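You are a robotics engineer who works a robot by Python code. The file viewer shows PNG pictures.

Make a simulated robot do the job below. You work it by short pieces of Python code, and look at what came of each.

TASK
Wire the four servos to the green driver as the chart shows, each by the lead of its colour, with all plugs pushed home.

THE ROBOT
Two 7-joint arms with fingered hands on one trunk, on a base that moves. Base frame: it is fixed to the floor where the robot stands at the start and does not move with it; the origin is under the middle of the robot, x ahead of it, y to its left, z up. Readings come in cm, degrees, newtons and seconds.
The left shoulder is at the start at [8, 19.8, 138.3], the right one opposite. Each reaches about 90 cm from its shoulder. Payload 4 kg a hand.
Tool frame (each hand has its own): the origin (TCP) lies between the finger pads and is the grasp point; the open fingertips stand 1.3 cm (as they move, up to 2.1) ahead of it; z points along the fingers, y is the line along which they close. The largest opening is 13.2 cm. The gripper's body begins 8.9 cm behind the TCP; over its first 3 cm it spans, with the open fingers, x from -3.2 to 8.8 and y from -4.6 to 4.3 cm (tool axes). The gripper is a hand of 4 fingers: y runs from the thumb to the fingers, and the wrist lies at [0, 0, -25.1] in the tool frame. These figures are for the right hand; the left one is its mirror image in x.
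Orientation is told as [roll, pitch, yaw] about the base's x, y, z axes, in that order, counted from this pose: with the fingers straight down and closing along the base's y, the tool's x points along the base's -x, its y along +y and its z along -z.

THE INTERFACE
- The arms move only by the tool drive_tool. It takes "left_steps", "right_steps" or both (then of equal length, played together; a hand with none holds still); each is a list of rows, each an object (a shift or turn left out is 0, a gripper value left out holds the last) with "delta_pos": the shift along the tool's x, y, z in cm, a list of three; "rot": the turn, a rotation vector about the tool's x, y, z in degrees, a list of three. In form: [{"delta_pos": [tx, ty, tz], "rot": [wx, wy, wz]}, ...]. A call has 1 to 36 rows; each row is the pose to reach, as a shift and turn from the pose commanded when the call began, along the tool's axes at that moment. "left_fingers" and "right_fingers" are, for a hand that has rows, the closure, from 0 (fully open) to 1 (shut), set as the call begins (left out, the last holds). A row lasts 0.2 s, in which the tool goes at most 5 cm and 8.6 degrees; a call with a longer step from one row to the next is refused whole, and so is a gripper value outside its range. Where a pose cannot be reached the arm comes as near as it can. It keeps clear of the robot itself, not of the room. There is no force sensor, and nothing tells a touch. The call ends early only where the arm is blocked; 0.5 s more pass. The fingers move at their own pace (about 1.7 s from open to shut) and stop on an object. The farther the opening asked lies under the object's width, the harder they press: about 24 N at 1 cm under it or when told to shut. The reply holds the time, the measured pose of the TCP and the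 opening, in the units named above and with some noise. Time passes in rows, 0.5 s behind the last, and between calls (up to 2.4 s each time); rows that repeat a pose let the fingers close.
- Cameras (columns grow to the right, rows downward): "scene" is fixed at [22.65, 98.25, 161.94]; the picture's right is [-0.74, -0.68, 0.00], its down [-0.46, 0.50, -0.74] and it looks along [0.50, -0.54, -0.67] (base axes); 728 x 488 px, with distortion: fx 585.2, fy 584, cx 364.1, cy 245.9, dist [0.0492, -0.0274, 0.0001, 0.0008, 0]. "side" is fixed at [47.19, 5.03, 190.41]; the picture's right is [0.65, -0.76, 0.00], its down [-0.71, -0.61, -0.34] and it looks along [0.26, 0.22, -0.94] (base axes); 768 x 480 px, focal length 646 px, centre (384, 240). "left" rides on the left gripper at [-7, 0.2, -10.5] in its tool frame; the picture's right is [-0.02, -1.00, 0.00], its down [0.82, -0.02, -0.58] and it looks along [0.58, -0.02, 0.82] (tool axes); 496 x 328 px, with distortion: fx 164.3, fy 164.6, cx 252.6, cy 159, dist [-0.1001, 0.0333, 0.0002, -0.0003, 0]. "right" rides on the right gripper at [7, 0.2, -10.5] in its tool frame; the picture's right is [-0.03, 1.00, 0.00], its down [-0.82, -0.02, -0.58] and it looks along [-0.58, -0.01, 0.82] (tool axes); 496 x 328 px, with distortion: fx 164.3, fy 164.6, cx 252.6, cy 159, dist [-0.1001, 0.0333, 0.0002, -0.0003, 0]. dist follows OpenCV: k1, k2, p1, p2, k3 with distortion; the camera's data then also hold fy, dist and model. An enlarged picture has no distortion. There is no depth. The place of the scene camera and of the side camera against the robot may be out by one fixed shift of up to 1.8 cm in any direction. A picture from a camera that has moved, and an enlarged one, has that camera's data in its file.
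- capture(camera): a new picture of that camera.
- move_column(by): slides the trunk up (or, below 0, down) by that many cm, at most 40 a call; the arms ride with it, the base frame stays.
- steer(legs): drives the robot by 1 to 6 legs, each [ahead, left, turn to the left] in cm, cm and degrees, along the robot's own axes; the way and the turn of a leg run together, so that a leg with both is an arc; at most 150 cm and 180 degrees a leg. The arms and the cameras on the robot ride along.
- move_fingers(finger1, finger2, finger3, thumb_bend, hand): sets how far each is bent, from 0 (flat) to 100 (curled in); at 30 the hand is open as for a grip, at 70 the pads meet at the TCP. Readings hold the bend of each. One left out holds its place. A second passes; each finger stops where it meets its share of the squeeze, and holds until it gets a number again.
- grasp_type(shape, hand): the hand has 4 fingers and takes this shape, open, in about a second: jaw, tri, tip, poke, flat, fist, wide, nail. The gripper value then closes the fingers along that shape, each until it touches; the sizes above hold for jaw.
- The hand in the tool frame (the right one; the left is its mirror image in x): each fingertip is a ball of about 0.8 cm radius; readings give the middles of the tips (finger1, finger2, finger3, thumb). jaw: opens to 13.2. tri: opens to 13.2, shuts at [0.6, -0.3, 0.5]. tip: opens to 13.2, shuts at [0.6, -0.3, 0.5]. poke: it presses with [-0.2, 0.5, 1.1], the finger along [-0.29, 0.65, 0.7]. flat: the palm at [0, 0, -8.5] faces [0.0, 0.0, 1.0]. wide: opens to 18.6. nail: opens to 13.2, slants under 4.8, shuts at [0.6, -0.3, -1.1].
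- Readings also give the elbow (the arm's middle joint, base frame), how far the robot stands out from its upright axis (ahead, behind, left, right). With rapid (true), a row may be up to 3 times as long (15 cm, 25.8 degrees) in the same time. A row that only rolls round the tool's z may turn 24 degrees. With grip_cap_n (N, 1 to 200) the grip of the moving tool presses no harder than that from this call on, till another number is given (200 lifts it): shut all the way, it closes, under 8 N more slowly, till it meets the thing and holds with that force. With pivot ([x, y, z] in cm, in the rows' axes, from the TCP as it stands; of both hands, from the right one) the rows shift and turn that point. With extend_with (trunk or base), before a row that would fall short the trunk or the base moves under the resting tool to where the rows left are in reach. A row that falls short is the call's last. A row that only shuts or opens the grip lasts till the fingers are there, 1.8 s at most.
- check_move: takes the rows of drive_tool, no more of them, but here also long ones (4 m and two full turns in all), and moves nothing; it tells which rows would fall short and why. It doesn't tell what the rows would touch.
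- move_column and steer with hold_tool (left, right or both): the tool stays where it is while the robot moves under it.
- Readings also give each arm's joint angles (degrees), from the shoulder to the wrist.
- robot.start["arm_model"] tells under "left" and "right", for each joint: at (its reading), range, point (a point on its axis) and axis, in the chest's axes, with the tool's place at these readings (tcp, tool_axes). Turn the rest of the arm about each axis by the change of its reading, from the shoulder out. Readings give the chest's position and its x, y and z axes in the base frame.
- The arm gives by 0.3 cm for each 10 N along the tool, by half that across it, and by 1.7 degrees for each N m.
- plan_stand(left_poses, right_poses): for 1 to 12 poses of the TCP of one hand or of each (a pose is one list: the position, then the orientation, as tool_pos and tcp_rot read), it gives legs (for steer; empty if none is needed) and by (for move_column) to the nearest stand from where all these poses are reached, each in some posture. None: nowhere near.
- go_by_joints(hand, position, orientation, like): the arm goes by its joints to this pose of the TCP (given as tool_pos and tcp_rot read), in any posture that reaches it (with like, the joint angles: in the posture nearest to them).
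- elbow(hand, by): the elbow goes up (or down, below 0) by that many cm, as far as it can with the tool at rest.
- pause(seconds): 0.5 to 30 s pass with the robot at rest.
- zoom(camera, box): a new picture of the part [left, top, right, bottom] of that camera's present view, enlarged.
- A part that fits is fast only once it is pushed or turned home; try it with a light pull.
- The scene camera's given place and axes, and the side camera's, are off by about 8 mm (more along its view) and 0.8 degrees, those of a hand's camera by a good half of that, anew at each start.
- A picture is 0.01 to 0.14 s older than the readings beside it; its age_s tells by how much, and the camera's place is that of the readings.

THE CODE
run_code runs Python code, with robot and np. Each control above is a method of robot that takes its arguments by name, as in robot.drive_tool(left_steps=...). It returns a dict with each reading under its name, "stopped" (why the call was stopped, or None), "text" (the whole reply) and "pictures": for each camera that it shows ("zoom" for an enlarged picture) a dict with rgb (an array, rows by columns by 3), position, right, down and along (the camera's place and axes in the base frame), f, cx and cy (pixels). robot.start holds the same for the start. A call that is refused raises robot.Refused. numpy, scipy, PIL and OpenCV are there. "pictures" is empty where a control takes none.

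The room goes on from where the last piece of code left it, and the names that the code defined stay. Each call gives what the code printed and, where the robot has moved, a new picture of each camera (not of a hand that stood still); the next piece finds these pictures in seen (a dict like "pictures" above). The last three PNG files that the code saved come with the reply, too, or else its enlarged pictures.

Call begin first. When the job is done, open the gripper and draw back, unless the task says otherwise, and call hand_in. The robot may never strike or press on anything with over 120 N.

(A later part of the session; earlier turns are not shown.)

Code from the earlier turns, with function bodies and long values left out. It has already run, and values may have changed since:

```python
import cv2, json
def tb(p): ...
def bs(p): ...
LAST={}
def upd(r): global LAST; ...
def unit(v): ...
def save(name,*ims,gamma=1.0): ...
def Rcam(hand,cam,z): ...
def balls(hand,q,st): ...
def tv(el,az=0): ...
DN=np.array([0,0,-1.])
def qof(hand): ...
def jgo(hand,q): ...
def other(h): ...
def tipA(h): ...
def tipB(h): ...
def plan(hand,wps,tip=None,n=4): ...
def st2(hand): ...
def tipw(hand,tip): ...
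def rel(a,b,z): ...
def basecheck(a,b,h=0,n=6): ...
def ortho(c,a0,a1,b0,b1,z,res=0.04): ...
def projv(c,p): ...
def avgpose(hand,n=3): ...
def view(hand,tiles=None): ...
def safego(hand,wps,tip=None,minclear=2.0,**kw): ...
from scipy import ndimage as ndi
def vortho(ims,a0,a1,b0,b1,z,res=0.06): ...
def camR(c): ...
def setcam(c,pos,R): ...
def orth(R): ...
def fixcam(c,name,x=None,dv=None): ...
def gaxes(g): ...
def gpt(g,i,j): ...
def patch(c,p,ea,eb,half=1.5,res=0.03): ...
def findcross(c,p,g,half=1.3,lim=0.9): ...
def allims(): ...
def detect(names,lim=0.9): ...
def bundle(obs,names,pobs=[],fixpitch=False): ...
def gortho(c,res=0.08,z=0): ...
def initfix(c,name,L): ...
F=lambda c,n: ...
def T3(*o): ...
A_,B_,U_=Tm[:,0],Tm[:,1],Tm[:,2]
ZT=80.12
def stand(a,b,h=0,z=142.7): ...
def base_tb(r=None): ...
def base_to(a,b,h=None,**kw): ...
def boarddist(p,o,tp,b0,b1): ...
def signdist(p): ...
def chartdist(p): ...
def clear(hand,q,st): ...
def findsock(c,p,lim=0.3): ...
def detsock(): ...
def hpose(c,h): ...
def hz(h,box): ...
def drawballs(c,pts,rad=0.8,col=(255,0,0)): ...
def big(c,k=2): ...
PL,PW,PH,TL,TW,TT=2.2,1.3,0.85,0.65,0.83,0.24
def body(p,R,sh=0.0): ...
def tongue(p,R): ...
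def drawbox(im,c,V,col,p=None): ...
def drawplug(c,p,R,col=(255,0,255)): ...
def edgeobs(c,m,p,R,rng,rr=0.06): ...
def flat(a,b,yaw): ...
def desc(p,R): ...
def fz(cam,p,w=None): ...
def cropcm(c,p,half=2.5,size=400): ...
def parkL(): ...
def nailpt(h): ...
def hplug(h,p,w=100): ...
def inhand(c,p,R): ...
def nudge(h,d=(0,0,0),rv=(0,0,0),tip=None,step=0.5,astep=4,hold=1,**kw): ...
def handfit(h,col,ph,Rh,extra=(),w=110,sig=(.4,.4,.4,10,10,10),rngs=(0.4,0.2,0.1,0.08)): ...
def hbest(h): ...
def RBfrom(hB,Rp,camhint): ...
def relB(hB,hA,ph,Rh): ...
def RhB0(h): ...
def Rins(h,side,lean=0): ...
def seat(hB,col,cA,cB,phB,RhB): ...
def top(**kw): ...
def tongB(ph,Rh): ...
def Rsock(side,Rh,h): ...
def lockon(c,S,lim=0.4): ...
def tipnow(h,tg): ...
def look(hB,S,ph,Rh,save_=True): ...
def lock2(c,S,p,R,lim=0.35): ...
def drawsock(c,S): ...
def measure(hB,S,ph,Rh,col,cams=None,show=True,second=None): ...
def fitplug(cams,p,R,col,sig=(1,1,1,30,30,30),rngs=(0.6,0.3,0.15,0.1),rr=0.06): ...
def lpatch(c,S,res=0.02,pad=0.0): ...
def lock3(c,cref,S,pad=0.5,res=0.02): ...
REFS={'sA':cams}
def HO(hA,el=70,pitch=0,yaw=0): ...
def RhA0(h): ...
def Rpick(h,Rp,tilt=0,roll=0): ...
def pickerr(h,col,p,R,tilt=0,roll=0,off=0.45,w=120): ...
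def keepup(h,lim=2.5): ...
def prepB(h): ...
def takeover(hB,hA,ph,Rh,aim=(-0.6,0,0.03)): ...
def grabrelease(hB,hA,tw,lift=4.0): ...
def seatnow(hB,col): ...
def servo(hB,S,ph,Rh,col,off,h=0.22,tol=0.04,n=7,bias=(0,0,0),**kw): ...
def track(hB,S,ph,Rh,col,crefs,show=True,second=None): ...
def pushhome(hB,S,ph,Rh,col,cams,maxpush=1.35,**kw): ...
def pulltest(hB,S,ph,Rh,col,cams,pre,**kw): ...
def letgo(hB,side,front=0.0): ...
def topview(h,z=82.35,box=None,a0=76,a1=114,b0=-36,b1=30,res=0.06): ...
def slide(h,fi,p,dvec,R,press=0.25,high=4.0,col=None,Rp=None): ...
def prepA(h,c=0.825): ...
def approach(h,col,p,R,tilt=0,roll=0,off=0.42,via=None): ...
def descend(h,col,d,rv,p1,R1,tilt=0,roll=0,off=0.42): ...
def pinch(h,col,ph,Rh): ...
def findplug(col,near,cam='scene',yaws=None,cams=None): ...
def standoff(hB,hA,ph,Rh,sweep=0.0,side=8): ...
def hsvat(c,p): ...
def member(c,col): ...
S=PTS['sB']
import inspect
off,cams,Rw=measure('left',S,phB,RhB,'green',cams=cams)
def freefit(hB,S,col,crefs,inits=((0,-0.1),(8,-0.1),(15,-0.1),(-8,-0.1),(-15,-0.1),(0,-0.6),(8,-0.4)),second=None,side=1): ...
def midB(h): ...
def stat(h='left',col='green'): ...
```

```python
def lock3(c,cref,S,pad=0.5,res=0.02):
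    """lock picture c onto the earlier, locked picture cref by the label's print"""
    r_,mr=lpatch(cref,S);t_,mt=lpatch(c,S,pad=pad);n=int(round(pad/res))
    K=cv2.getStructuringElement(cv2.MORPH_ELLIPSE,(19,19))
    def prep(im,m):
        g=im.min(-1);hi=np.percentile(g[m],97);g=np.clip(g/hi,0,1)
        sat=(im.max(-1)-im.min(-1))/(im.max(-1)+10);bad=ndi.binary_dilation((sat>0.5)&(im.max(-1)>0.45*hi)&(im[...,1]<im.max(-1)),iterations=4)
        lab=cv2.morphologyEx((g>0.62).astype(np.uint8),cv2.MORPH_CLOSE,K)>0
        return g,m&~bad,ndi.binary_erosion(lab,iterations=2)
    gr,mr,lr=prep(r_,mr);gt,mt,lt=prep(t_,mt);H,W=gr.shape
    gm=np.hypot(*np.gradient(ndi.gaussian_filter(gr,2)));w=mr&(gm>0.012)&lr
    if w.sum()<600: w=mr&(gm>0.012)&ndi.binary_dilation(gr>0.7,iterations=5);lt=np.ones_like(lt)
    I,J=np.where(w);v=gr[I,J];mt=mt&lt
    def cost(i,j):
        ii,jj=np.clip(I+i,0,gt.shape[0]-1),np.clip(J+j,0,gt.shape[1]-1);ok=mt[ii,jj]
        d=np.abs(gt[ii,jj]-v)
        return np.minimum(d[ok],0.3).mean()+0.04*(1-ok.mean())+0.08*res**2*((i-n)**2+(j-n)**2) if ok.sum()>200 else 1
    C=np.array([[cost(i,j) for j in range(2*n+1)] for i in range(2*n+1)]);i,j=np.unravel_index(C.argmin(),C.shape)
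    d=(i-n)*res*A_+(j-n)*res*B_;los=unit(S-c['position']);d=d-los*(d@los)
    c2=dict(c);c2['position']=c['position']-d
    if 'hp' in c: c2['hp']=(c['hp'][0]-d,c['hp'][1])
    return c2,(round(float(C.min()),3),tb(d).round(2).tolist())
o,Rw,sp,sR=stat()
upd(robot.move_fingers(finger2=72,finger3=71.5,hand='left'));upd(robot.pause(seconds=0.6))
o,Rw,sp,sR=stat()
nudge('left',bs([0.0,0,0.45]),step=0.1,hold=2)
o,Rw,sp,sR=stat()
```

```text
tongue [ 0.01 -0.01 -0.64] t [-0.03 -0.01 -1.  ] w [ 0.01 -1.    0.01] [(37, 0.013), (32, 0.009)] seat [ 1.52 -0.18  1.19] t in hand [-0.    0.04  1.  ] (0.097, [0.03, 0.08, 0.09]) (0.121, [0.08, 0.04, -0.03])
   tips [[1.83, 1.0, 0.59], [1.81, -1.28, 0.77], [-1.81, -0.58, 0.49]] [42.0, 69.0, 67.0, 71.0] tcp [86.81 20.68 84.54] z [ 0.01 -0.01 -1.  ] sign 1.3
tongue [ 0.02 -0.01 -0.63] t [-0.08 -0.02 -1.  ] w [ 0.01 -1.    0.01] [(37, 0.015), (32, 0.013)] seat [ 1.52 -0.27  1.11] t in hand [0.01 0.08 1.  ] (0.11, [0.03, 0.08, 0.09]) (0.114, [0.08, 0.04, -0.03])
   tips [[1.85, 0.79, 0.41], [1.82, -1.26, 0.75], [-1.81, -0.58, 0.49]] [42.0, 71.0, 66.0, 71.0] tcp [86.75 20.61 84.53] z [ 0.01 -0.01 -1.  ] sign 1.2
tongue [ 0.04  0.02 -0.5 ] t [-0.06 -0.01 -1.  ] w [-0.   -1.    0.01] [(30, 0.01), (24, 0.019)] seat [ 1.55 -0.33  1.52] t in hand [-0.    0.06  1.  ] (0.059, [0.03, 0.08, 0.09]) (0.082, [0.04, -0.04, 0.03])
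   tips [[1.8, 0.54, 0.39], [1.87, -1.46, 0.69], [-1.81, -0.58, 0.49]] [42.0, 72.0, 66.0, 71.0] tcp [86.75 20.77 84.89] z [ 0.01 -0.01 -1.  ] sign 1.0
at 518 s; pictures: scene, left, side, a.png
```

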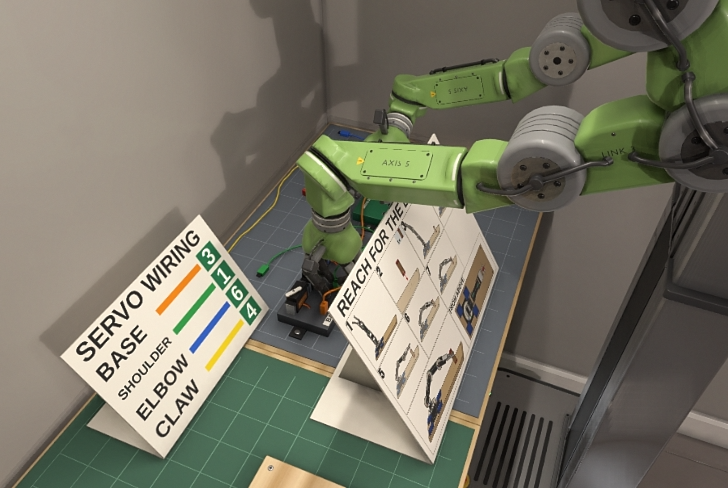

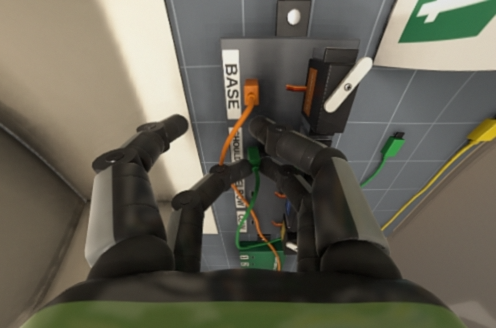

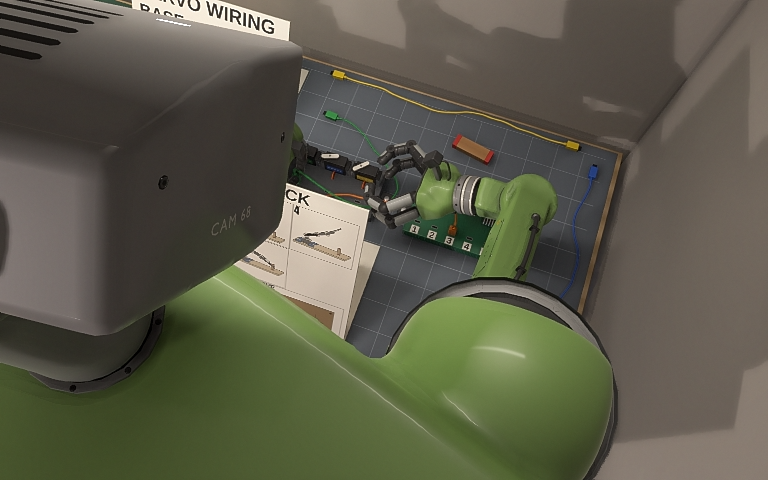

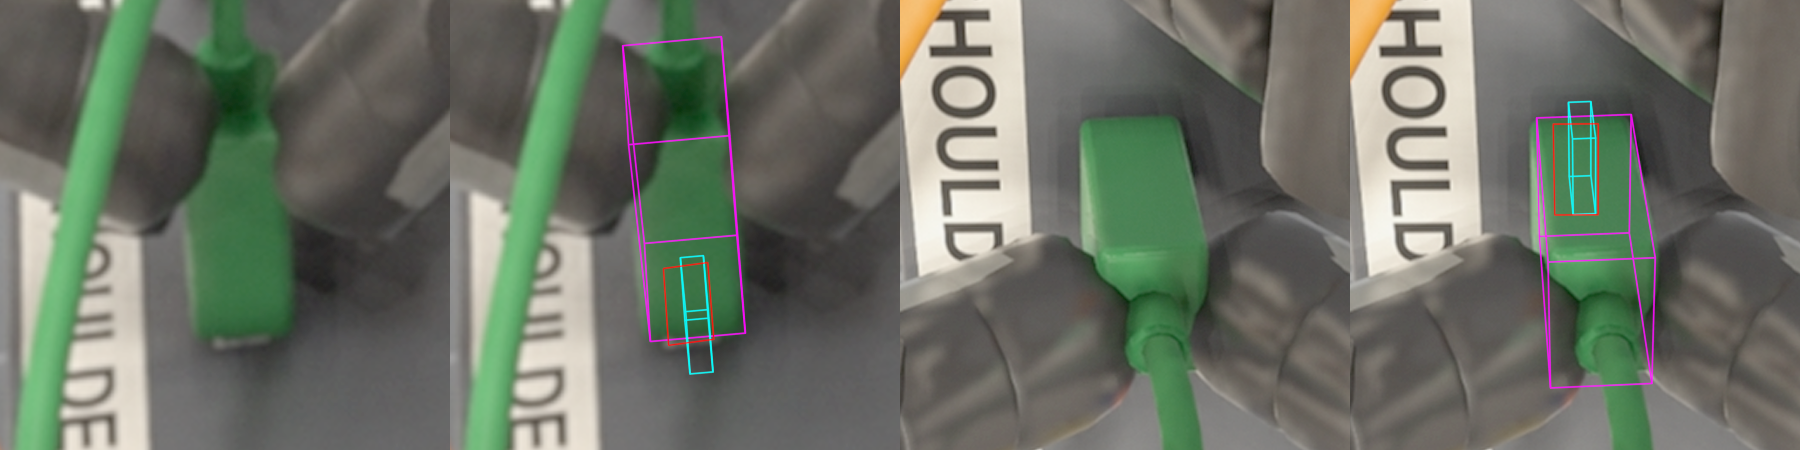

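```python
upd(robot.drive_tool(left_steps=[{}],grip_cap_n=200))
upd(robot.move_fingers(finger2=65,finger3=65,hand='left'))
nudge('left',bs([0.05,0.75,1.3]),step=0.4,hold=2);top(hold_tool='both');keepup('left',9)
upd(robot.move_fingers(finger2=70,finger3=70,hand='left'));upd(robot.pause(seconds=0.6))
o,Rw,sp,sR=stat()
print('ball mid to plug top',sp-sR[:,0]*PL/2-midB('left'))
```

```text
chest 141.98
elbow (2.5, 'arm4')
tongue [-0.01 -0.03 -0.46] t [-0.01  0.   -1.  ] w [ 0.02 -1.   -0.  ] [(37, 0.009), (21, 0.003)] seat [ 2.2  -0.07  2.79] t in hand [-0.01  0.01  1.  ] (0.076, [0.03, 0.07, 0.08]) (0.098, [0.06, 0.06, -0.04])
   tips [[1.72, 0.81, 0.48], [1.78, -0.98, 0.57], [-1.81, -0.58, 0.49]] [42.0, 70.0, 69.0, 71.0] tcp [86.94 21.4  86.28] z [ 0.01 -0.01 -1.  ] sign 2.6
ball mid to plug top [ 0.46 -0.    1.17]
at 525 s; pictures: scene, left, side, a.png
```

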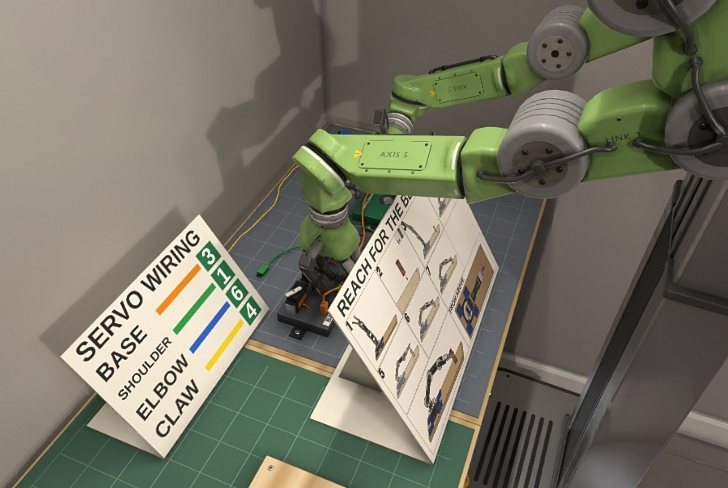

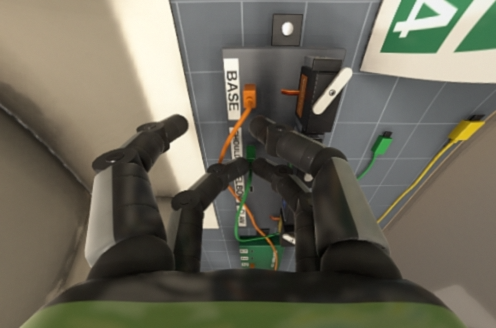

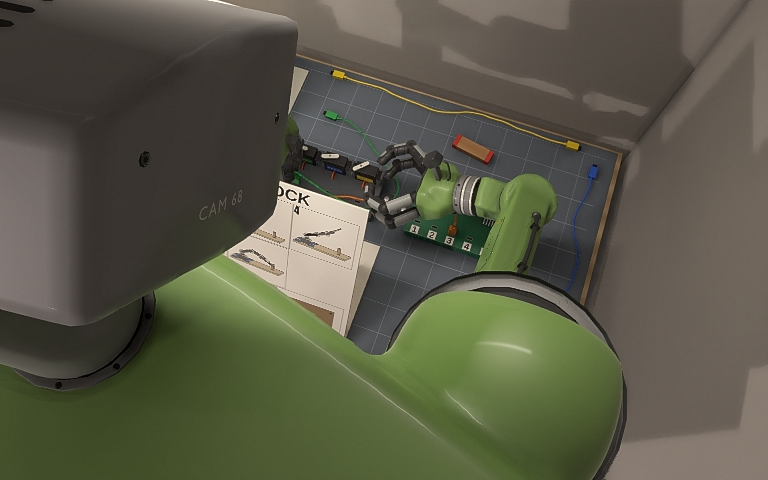

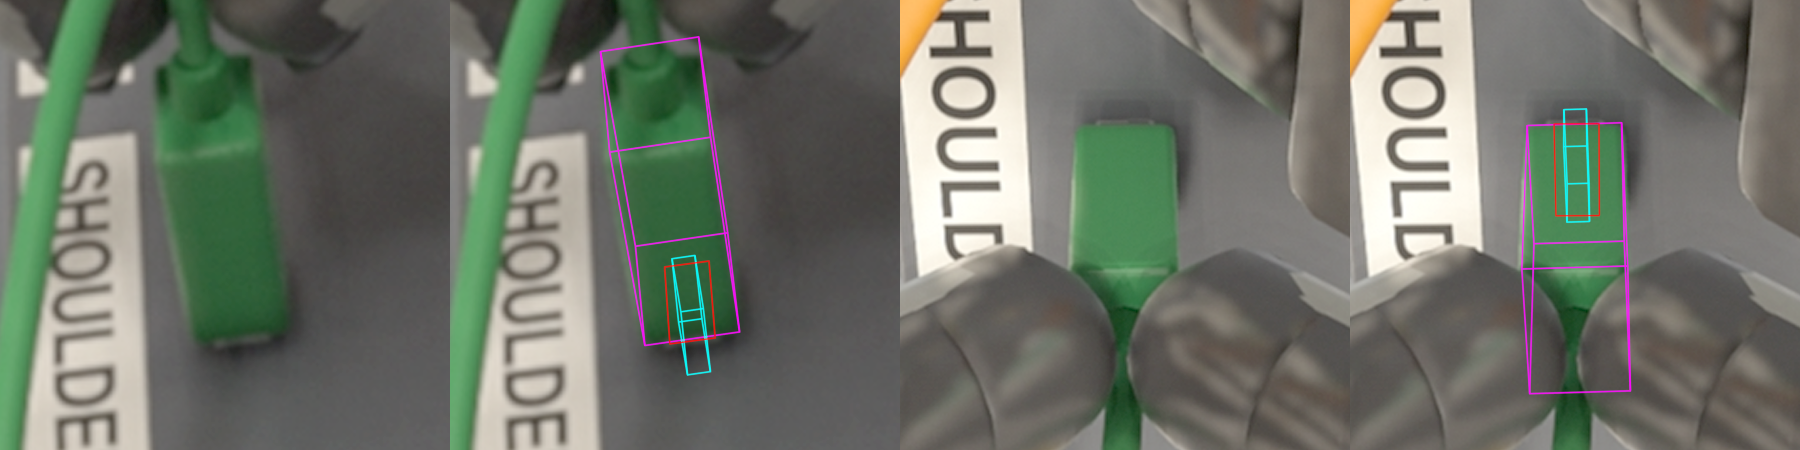

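```python
nudge('left',bs([0.0,0.05,-0.6]),step=0.2,hold=2)
o,Rw,sp,sR=stat();print('ball mid to plug top',sp-sR[:,0]*PL/2-midB('left'))
for i in range(3):
    keepup('left',1.5)
    nudge('left',bs([-np.clip(sp[1]-midB('left')[1],-.1,.1)*0.7,0,-0.25]),step=0.1,hold=2)
    o,Rw,sp,sR=stat();g=sp-sR[:,0]*PL/2-midB('left');print('ball mid to plug top',g)
    if g[2]<0.15: break
```

```text
tongue [-0.01 -0.01 -0.46] t [-0.01  0.01 -1.  ] w [ 0.04 -1.   -0.01] [(37, 0.011), (17, 0.007)] seat [ 2.23 -0.06  2.35] t in hand [-0.02  0.02  1.  ] (0.079, [0.04, 0.06, 0.06]) (0.113, [0.16, 0.01, -0.01])
   tips [[1.72, 0.81, 0.48], [1.76, -0.82, 0.49], [-1.81, -0.58, 0.49]] [42.0, 70.0, 70.0, 71.0] tcp [86.83 21.37 85.87] z [ 0.01 -0.01 -1.  ] sign 1.8
ball mid to plug top [ 0.52 -0.08  0.76]
tongue [ 0.01 -0.03 -0.58] t [-0.08 -0.01 -1.  ] w [-0.01 -1.    0.01] [(35, 0.01), (17, 0.005)] seat [ 2.31 -0.1   2.49] t in hand [-0.    0.09  1.  ] (0.08, [0.06, 0.06, 0.06]) (0.103, [0.06, 0.07, -0.05])
   tips [[1.76, 0.68, 0.55], [1.8, -1.04, 0.61], [-1.81, -0.58, 0.49]] [42.0, 71.0, 69.0, 71.0] tcp [87.01 21.42 85.74] z [ 0.01 -0.01 -1.  ] sign 1.6
ball mid to plug top [ 0.53 -0.02  0.81]
tongue [-0.01 -0.01 -0.63] t [-0.02  0.   -1.  ] w [ 0.02 -1.   -0.01] [(36, 0.011), (17, 0.008)] seat [2.26 0.06 2.23] t in hand [-0.02  0.03  1.  ] (0.074, [0.04, 0.06, 0.06]) (0.123, [0.1, 0.11, -0.08])
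   tips [[1.83, 0.88, 0.49], [1.75, -0.7, 0.48], [-1.81, -0.58, 0.49]] [42.0, 70.0, 70.0, 71.0] tcp [86.94 21.47 85.55] z [ 0.01 -0.02 -1.  ] sign 1.3
ball mid to plug top [ 0.49 -0.06  0.65]
elbow (2.0, 'arm4')
tongue [-0.01  0.19 -0.37] t [-0.02  0.02 -1.  ] w [-0.01 -1.   -0.02] [(26, 0.012), (19, 0.009)] seat [2.07 0.11 1.84] t in hand [-0.04  0.03  1.  ] (0.079, [0.03, 0.07, 0.08]) (0.118, [0.0, -0.01, 0.01])
   tips [[1.81, 1.03, 0.6], [1.79, -0.69, 0.37], [-1.81, -0.58, 0.49]] [42.0, 68.0, 71.0, 71.0] tcp [87.14 21.35 85.4 ] z [ 0.01 -0.02 -1.  ] sign 1.8
ball mid to plug top [ 0.31 -0.1   0.26]
at 531 s; pictures: scene, left, side, a.png
```

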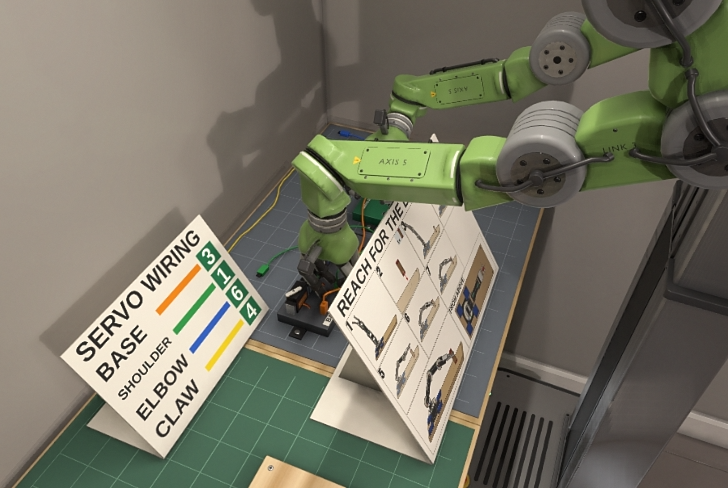

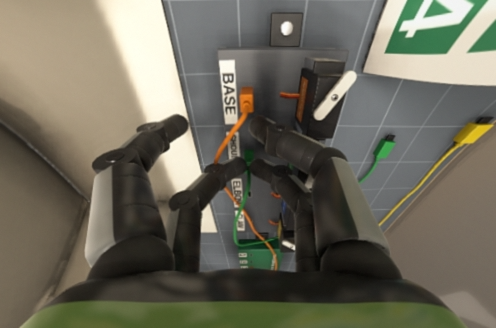

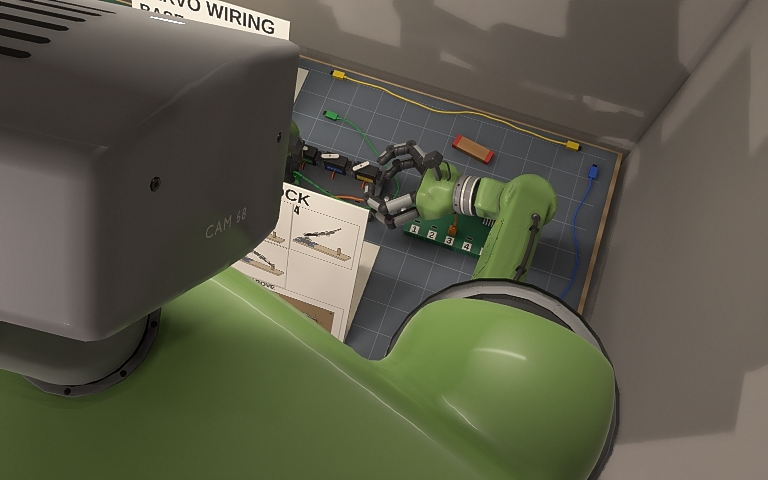

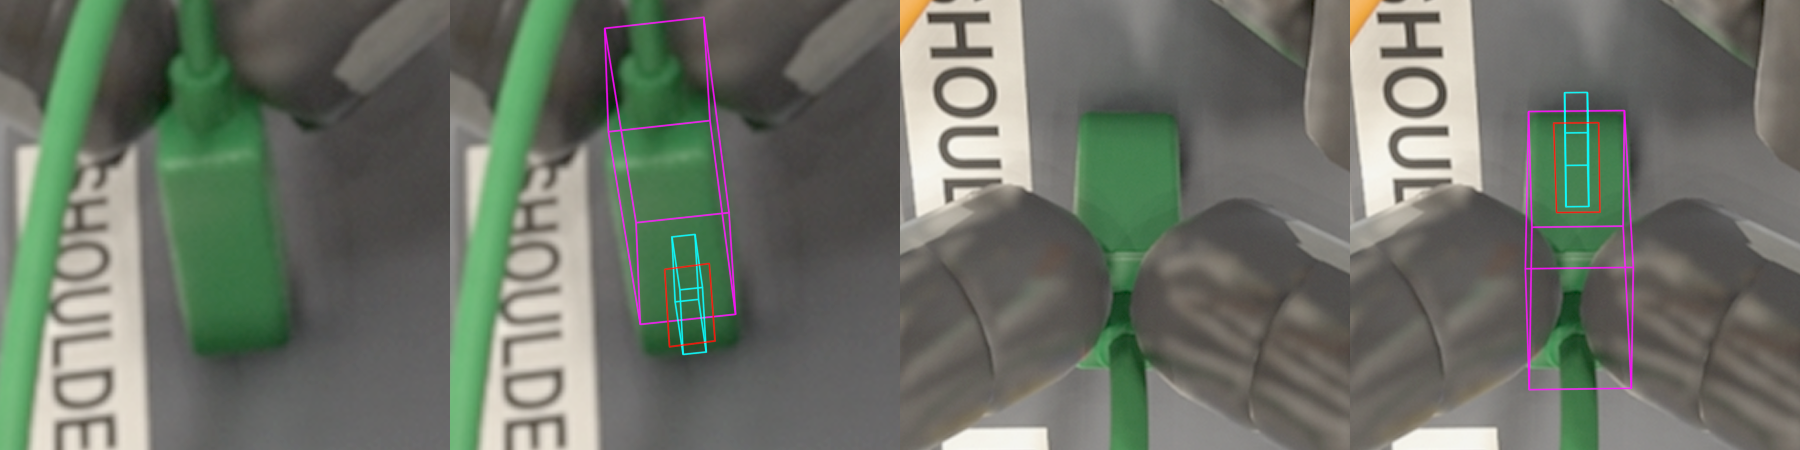

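```python
src=inspect.getsource(freefit).replace("s=sum(i[1] or 1 for i in info)/max(1,sum(i[0] for i in info))","s=-sum(i[0]*(1-(i[1] or 0.1)/0.1) for i in info)")
exec(src)
nudge('left',bs([-0.05,0,-0.18]),step=0.1,hold=3)
o,Rw,sp,sR=stat()
nudge('left',bs([0,0.1,1.5]),step=0.3,hold=2);keepup('left',9)
o,Rw,sp,sR=stat()
```

```text
tongue [-0.   -0.   -0.62] t [-0.06 -0.01 -1.  ] w [ 0.02 -1.    0.01] [(37, 0.009), (18, 0.008)] seat [ 2.19 -0.08  2.  ] t in hand [-0.01  0.07  1.  ] (0.083, [-0.01, 0.13, 0.14]) (0.132, [0.16, 0.04, -0.03])
   tips [[1.83, 0.8, 0.66], [1.78, -1.03, 0.6], [-1.81, -0.58, 0.49]] [42.0, 70.0, 68.0, 71.0] tcp [87.   21.47 85.48] z [ 0.02 -0.02 -1.  ] sign 1.4
elbow (2.1, 'arm4')
tongue [-0.03 -0.01 -0.61] t [ 0.02  0.02 -1.  ] w [ 0.02 -1.   -0.02] [(37, 0.023), (21, 0.016)] seat [ 2.21 -0.07  2.81] t in hand [-0.03 -0.01  1.  ] (0.068, [0.01, 0.09, 0.1]) (0.106, [0.14, -0.06, 0.03])
   tips [[1.8, 0.88, 0.59], [1.81, -0.74, 0.66], [-1.81, -0.58, 0.49]] [42.0, 69.0, 70.0, 71.0] tcp [86.76 21.44 86.17] z [ 0.01 -0.01 -1.  ] sign 2.1
at 535 s; pictures: scene, left, side, a.png
```

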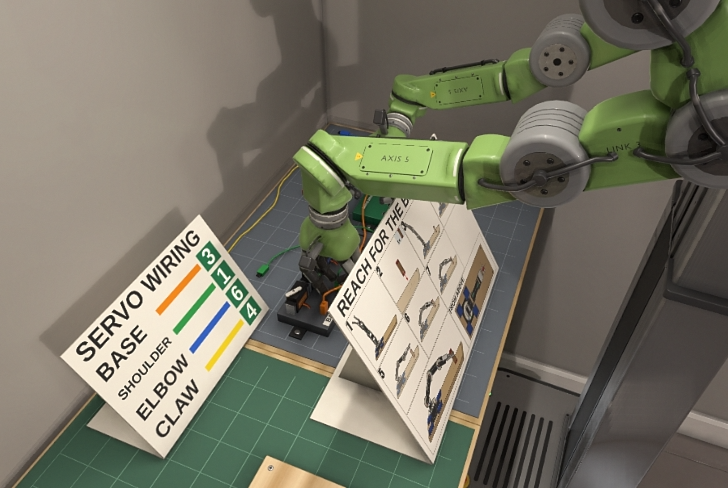

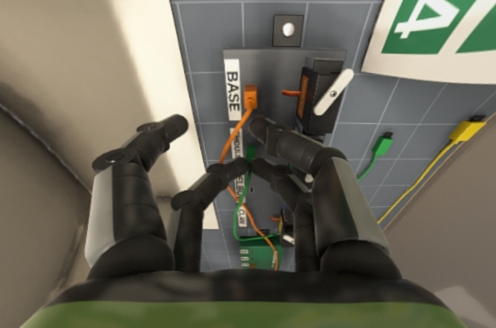

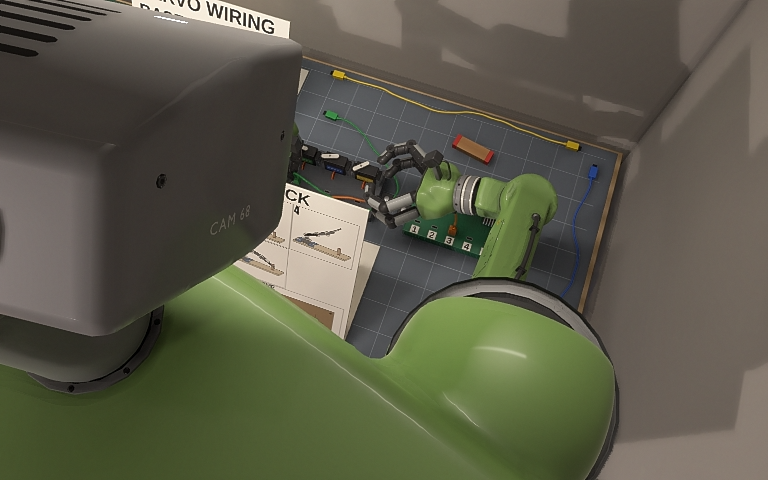

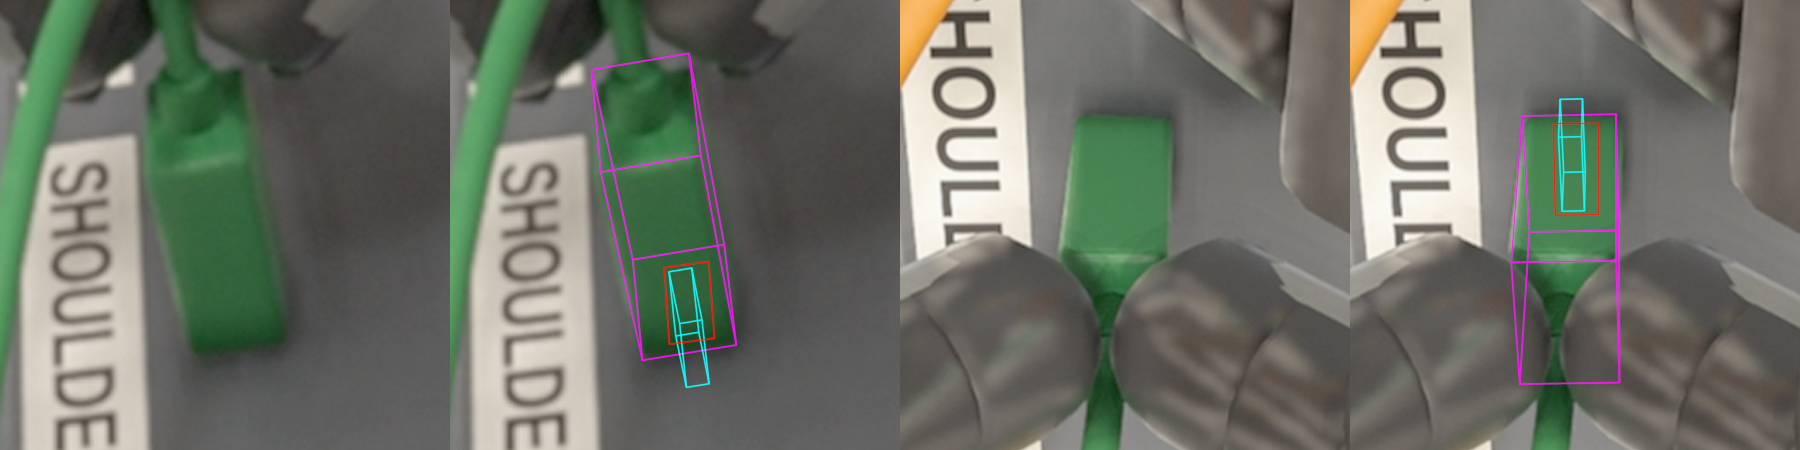

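```python
REFS['sB']=cams
letgo('left',+1,front=0.1)
keepup('left',9)
c1=hplug('right',S+bs([0,0,1.5]),83)
pG,RG,cG=findplug('green',(102,19,60))
save('a',cropcm(c1,S+[0,0,1],4,500)['rgb'],drawplug(cropcm(cG,pG,4,500),pG,RG),gamma=0.7)
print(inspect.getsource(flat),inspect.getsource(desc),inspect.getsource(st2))
```

```text
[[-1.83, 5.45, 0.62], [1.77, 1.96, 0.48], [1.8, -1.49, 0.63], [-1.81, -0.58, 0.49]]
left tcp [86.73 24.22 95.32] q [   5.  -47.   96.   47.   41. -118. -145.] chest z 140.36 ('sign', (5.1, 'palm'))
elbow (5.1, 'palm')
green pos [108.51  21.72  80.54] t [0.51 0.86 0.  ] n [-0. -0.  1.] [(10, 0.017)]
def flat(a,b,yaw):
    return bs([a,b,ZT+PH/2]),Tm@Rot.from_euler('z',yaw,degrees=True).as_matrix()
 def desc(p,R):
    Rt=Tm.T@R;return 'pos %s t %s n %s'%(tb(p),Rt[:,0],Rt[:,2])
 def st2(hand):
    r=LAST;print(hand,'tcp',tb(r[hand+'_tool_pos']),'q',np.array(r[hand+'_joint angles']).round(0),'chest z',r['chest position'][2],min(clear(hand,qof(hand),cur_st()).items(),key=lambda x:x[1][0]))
at 541 s; pictures: scene, left, side, a.png
```

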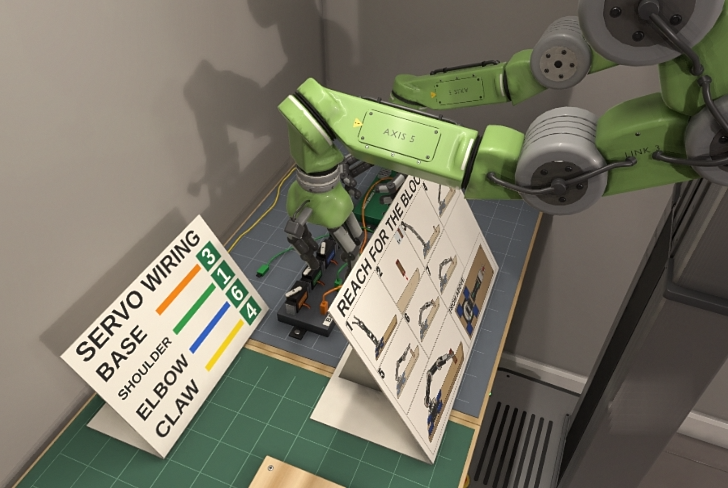

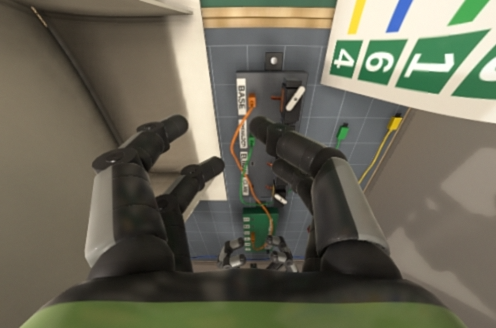

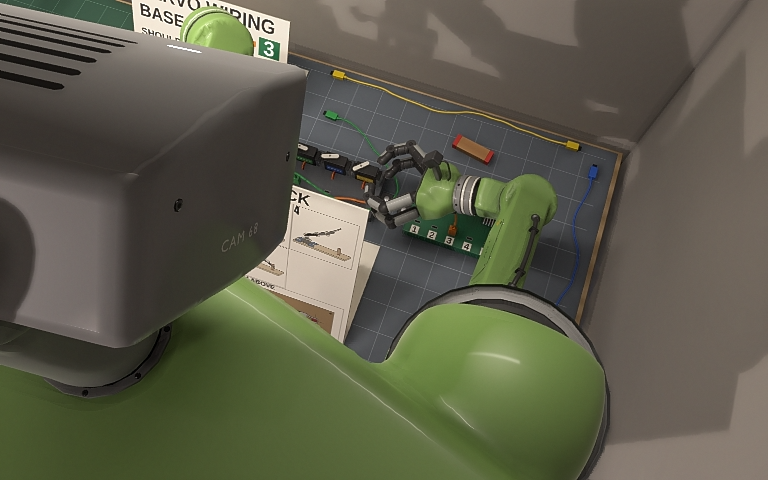

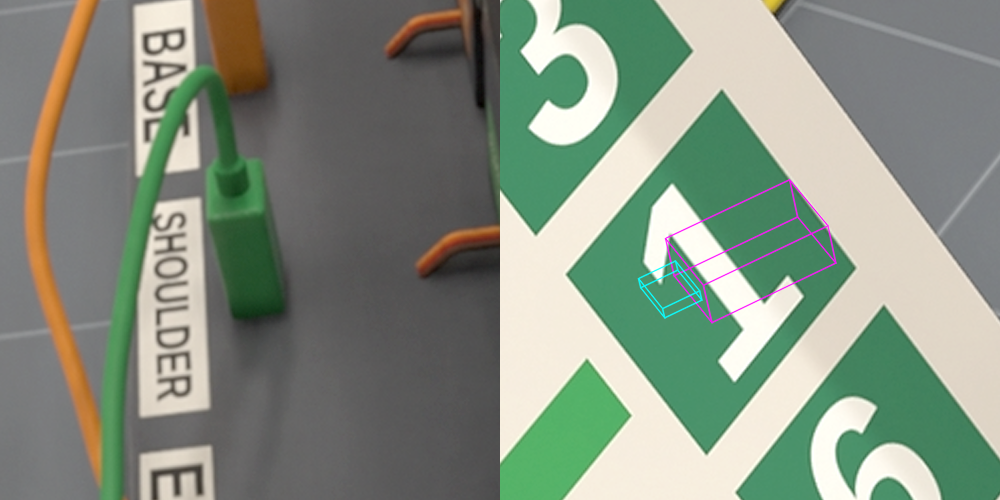

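```python
pG,RG,cG=findplug('green',(102,19,70),cam='side')
cS=fz('scene',pG)
pG,RG,inf=fitplug([cG,cS],pG,RG,'green',sig=(1,1,.01,.1,.1,20));print(desc(pG,RG),inf)
save('a',drawplug(cropcm(cG,pG,4,500),pG,RG),drawplug(cropcm(cS,pG,4,500),pG,RG),gamma=0.7)
top(hold_tool='both');st2('right');st2('left')
print(plan('right',[(bs([87,0,97]),Rcam('right',[0,0,1],[0,1,-.35])),(bs([88,-8,101]),Rcam('right',[0,1,1],[0,1,-1])),(bs([86,-14,101]),Rcam('right',[-.3,1,0],DN))]))
```

```text
green pos [102.57  18.48  80.54] t [ 0.1   0.99 -0.  ] n [-0.  0.  1.] [(43, 0.025)]
pos [102.57  18.48  80.54] t [0.08 1.   0.  ] n [-0. -0.  1.] [(43, 0.025), (32, 0.024)]
chest 142.2
right tcp [87.45  4.29 92.54] q [   2.  -18.   65.   18.  103. -103.   13.] chest z 142.2 ('sign', (9.2, 'knuckle'))
left tcp [86.74 24.24 95.29] q [   5.  -46.   95.   45.   38. -114. -147.] chest z 142.2 ('sign', (5.0, 'palm'))
   [   3.  -15.   72.    2.  102. -100.    6.] 0.0 ('sign', (9.4, 'knuckle'))
   [   9.  -22.   84.    2.  104. -111.    8.] 0.0 ('right', (7.8, 'wrist'))
   [  12.  -34.   95.   27.   86. -122.   31.] 0.0 ('right', (5.7, 'wrist'))
   [  -6.  -43.   95.   52.   47. -130.   35.] 0.0 ('right', (8.0, 'wrist'))
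[  -6.27  -43.14   95.     51.79   47.29 -130.48   35.22]
at 542 s; pictures: scene, side, a.png
```

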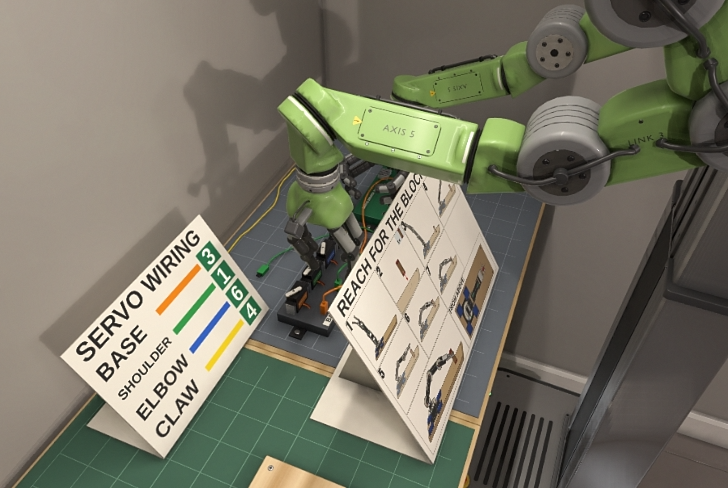

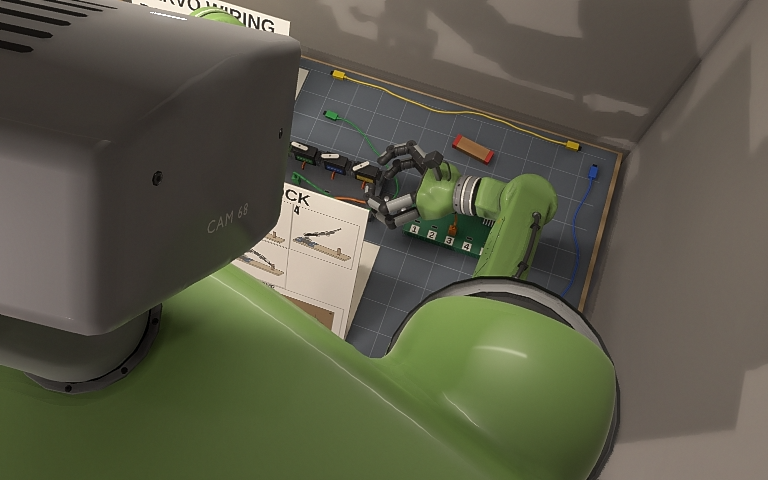

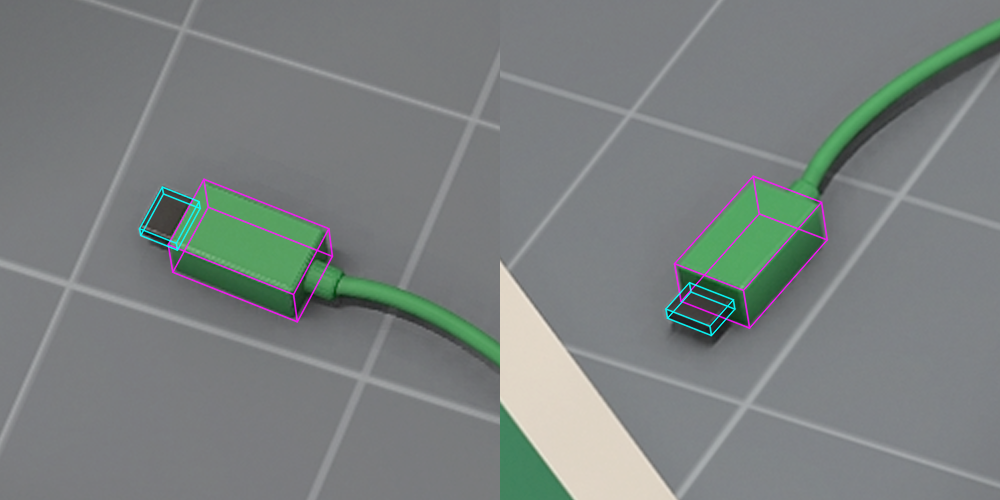

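```python
w=[(bs([87,1,97]),Rcam('right',[0,0,1],[0,1,-.35])),(bs([88,-6,101]),Rcam('right',[0,1,1],[0,1,-1])),(bs([86,-14,101]),Rcam('right',[-.3,1,0],DN)),(bs([83,-18,101]),Rcam('right',[-1,0,0],DN))]
print(plan('right',w))
safego('right',w,step=3);st2('right')
prepB('right')
RP=Rpick('left',RG,0,0);tgt=pG+0.42*RG[:,0];tgt[2]=ZT
wl=[(bs([90,20,102]),None),(bs([92,19,104]),Rcam('left',[-1,0,0],tv(85))),(bs([98,17,97]),Rcam('left',[-.4,-1,0],DN)),(tgt+[0,0,11],RP),(tgt,RP)]
print(plan('left',wl,tip=nailpt('left')))
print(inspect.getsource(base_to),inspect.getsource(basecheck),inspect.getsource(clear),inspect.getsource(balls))
```

```text
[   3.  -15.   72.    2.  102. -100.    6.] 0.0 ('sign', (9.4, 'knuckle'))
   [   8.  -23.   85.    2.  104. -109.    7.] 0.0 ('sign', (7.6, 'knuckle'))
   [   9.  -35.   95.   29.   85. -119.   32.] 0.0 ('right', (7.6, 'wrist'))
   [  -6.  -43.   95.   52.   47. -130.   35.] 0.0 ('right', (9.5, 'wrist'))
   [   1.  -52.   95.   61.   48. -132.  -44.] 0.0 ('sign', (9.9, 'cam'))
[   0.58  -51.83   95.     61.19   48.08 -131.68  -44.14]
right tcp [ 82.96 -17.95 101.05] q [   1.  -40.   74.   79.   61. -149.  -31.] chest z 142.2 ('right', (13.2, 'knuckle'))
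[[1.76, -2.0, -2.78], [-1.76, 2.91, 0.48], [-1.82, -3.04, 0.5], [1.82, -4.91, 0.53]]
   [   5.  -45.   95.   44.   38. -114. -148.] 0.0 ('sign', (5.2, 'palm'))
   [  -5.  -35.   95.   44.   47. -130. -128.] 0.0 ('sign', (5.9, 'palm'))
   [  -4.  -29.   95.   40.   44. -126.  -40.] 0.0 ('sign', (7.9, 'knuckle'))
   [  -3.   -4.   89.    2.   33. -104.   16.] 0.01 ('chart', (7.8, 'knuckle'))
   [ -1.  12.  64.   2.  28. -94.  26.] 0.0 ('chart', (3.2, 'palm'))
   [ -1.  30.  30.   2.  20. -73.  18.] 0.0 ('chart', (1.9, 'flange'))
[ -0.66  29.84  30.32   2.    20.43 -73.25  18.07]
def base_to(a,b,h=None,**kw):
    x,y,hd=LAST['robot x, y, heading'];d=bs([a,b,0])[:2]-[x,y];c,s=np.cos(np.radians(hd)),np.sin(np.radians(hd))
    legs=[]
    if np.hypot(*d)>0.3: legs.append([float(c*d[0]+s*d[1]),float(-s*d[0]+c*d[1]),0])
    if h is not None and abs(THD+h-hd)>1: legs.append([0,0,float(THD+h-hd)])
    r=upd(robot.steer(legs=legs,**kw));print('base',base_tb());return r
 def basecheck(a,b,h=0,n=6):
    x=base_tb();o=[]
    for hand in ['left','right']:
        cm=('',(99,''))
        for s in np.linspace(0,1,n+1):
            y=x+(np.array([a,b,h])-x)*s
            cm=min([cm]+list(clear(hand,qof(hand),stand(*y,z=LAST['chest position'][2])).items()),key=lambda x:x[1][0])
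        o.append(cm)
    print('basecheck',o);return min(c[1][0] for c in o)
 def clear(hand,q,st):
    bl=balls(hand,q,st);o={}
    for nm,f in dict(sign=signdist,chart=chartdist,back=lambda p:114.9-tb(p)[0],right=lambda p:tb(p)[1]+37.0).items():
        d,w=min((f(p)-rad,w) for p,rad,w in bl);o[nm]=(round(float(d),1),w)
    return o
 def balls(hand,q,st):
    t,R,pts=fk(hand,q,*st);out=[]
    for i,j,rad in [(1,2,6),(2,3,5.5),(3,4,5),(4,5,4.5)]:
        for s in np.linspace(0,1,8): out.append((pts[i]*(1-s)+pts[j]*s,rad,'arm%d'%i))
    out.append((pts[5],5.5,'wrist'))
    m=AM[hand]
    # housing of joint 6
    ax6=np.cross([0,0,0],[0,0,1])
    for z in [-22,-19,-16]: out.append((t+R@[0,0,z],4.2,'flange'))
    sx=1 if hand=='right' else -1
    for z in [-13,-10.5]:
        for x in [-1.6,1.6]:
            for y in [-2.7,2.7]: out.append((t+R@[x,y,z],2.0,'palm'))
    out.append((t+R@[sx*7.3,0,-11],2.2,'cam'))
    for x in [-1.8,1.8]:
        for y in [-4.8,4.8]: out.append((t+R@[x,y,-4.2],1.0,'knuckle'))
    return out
at 553 s; pictures: scene, right, side
```

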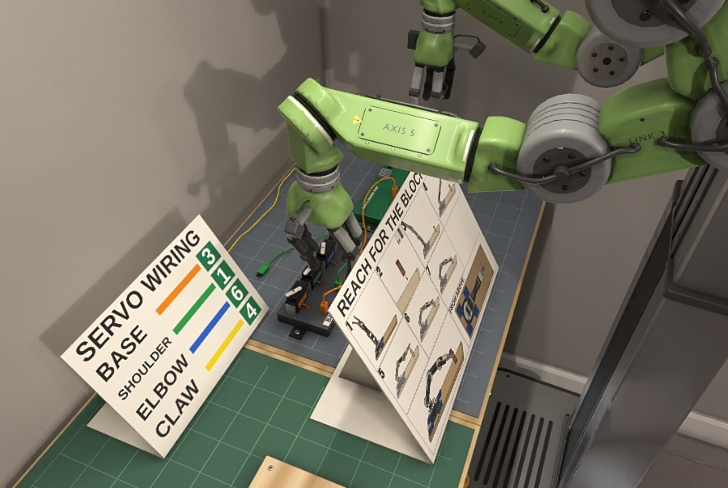

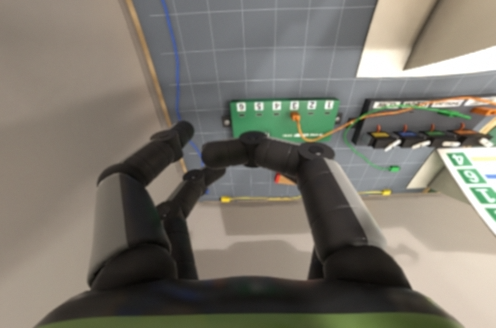

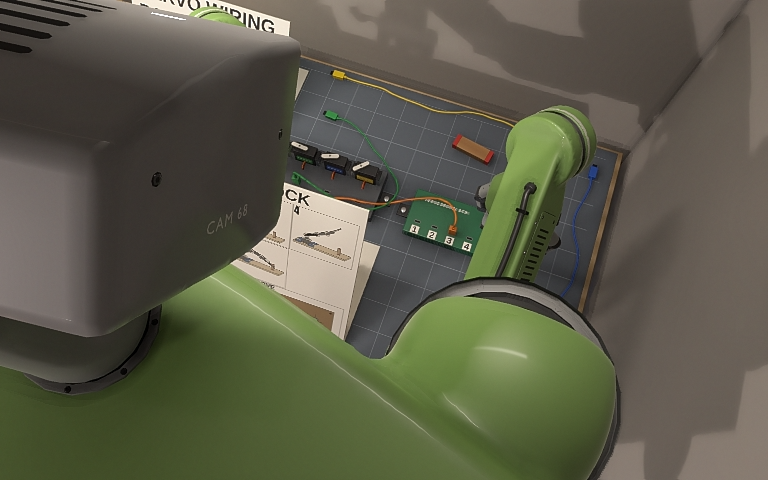

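```python
safego('left',wl[:3],tip=nailpt('left'),step=3);keepup('left',6)
prepA('left')
TILT=4
d,rv,c,p1,R1=approach('left','green',pG,RG,TILT,0)
save('a',drawplug(big(c,1.5),p1,R1),gamma=0.8)
```

```text
2.26
left tcp [102.81  20.69  83.29] q [ -2.  16.  46.  12.  22. -88.  26.] chest z 140.82 ('chart', (2.9, 'palm'))
plug pos [102.56  18.48  80.54] t [0.08 1.   0.  ] n [-0. -0.  1.] [(44, 0.011)] to go [-0.07 -0.14 -3.22] turn [0.17 0.24 0.19] height: cam 3.22 reading 3.28 size 3.48
at 566 s; pictures: scene, right, left, side, a.png
```

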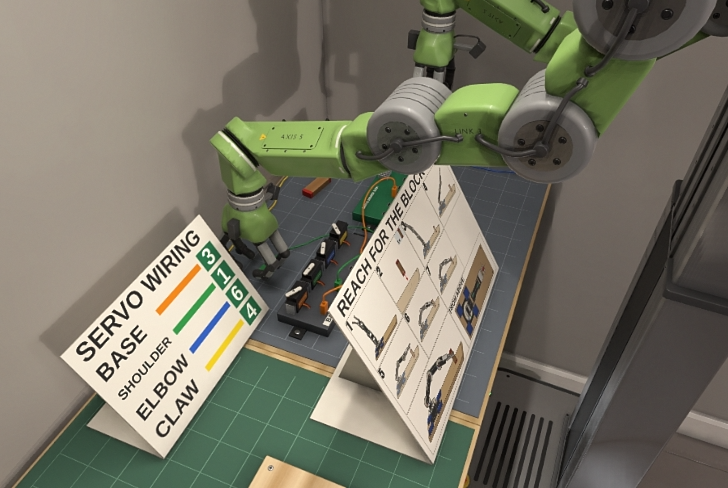

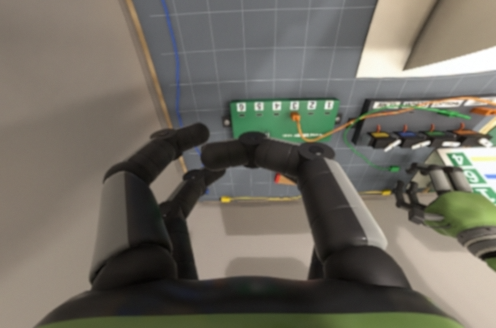

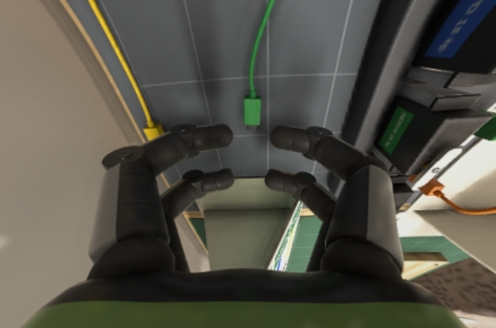

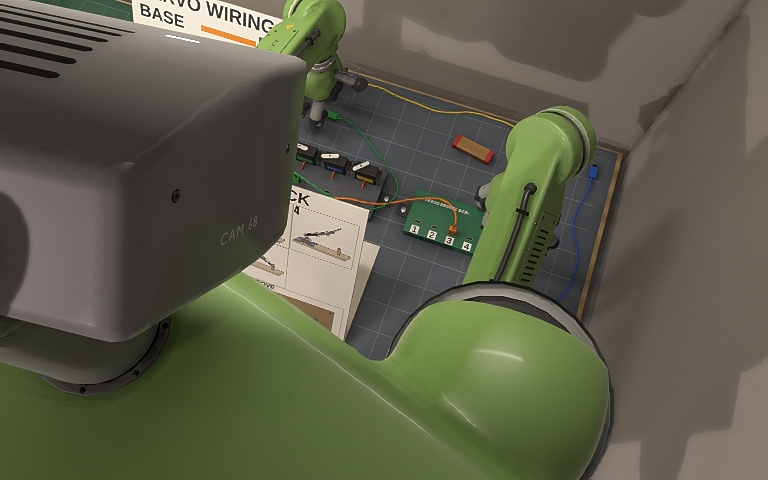

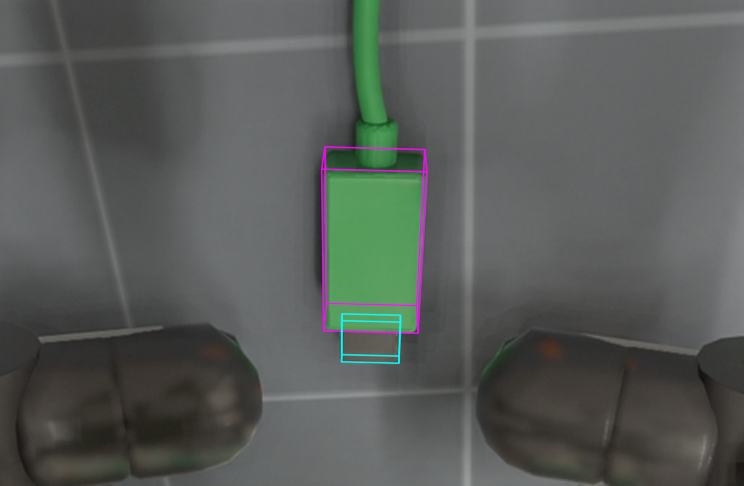

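```python
print(LAST['right_fingertips'],LAST['right_bend'])
ph,Rh=descend('left','green',d,rv,p1,R1,TILT,0);st2('left')
phA,RhA=pinch('left','green',ph,Rh)
```

```text
[[1.78, -2.07, -2.84], [-1.76, 2.91, 0.48], [-1.82, -3.04, 0.5], [1.72, -3.64, -0.03]] [92.0, 57.0, 57.0, 41.0]
plug pos [102.45  18.38  80.54] t [ 0.07  1.   -0.  ] n [-0.  0.  1.] [(41, 0.015)] to go [ 0.12  0.04 -0.55] turn [ 0.26  0.15 -0.12] height: cam 0.55 reading 0.48 size 0.78
plug pos [102.5   18.4   80.54] t [ 0.08  1.   -0.  ] n [-0.  0.  1.] [(41, 0.018)] to go [-0.06 -0.02 -0.07] turn [-0.24 -0.09 -0.34] height: cam 0.07 reading 0.06 size 0.30
in hand [-2.22 -0.06 -0.61]
left tcp [102.8   20.63  80.08] q [ -3.  23.  35.  11.  19. -82.  25.] chest z 140.83 ('chart', (3.0, 'knuckle'))
[[-1.83, 1.2, -1.1], [1.81, 0.73, -1.17], [1.72, -0.61, -1.07], [-1.75, -1.33, -1.11]]
left in hand [-2.18 -0.06 -0.57] t [0.99 0.01 0.1 ] n [ 0.1  -0.02 -0.99] [(34, 0.011)] | world pos [102.37  18.48  83.35] t [ 0.08  1.   -0.03] n [-0.01  0.03  1.  ]
at 572 s; pictures: scene, left, side, a.png
```

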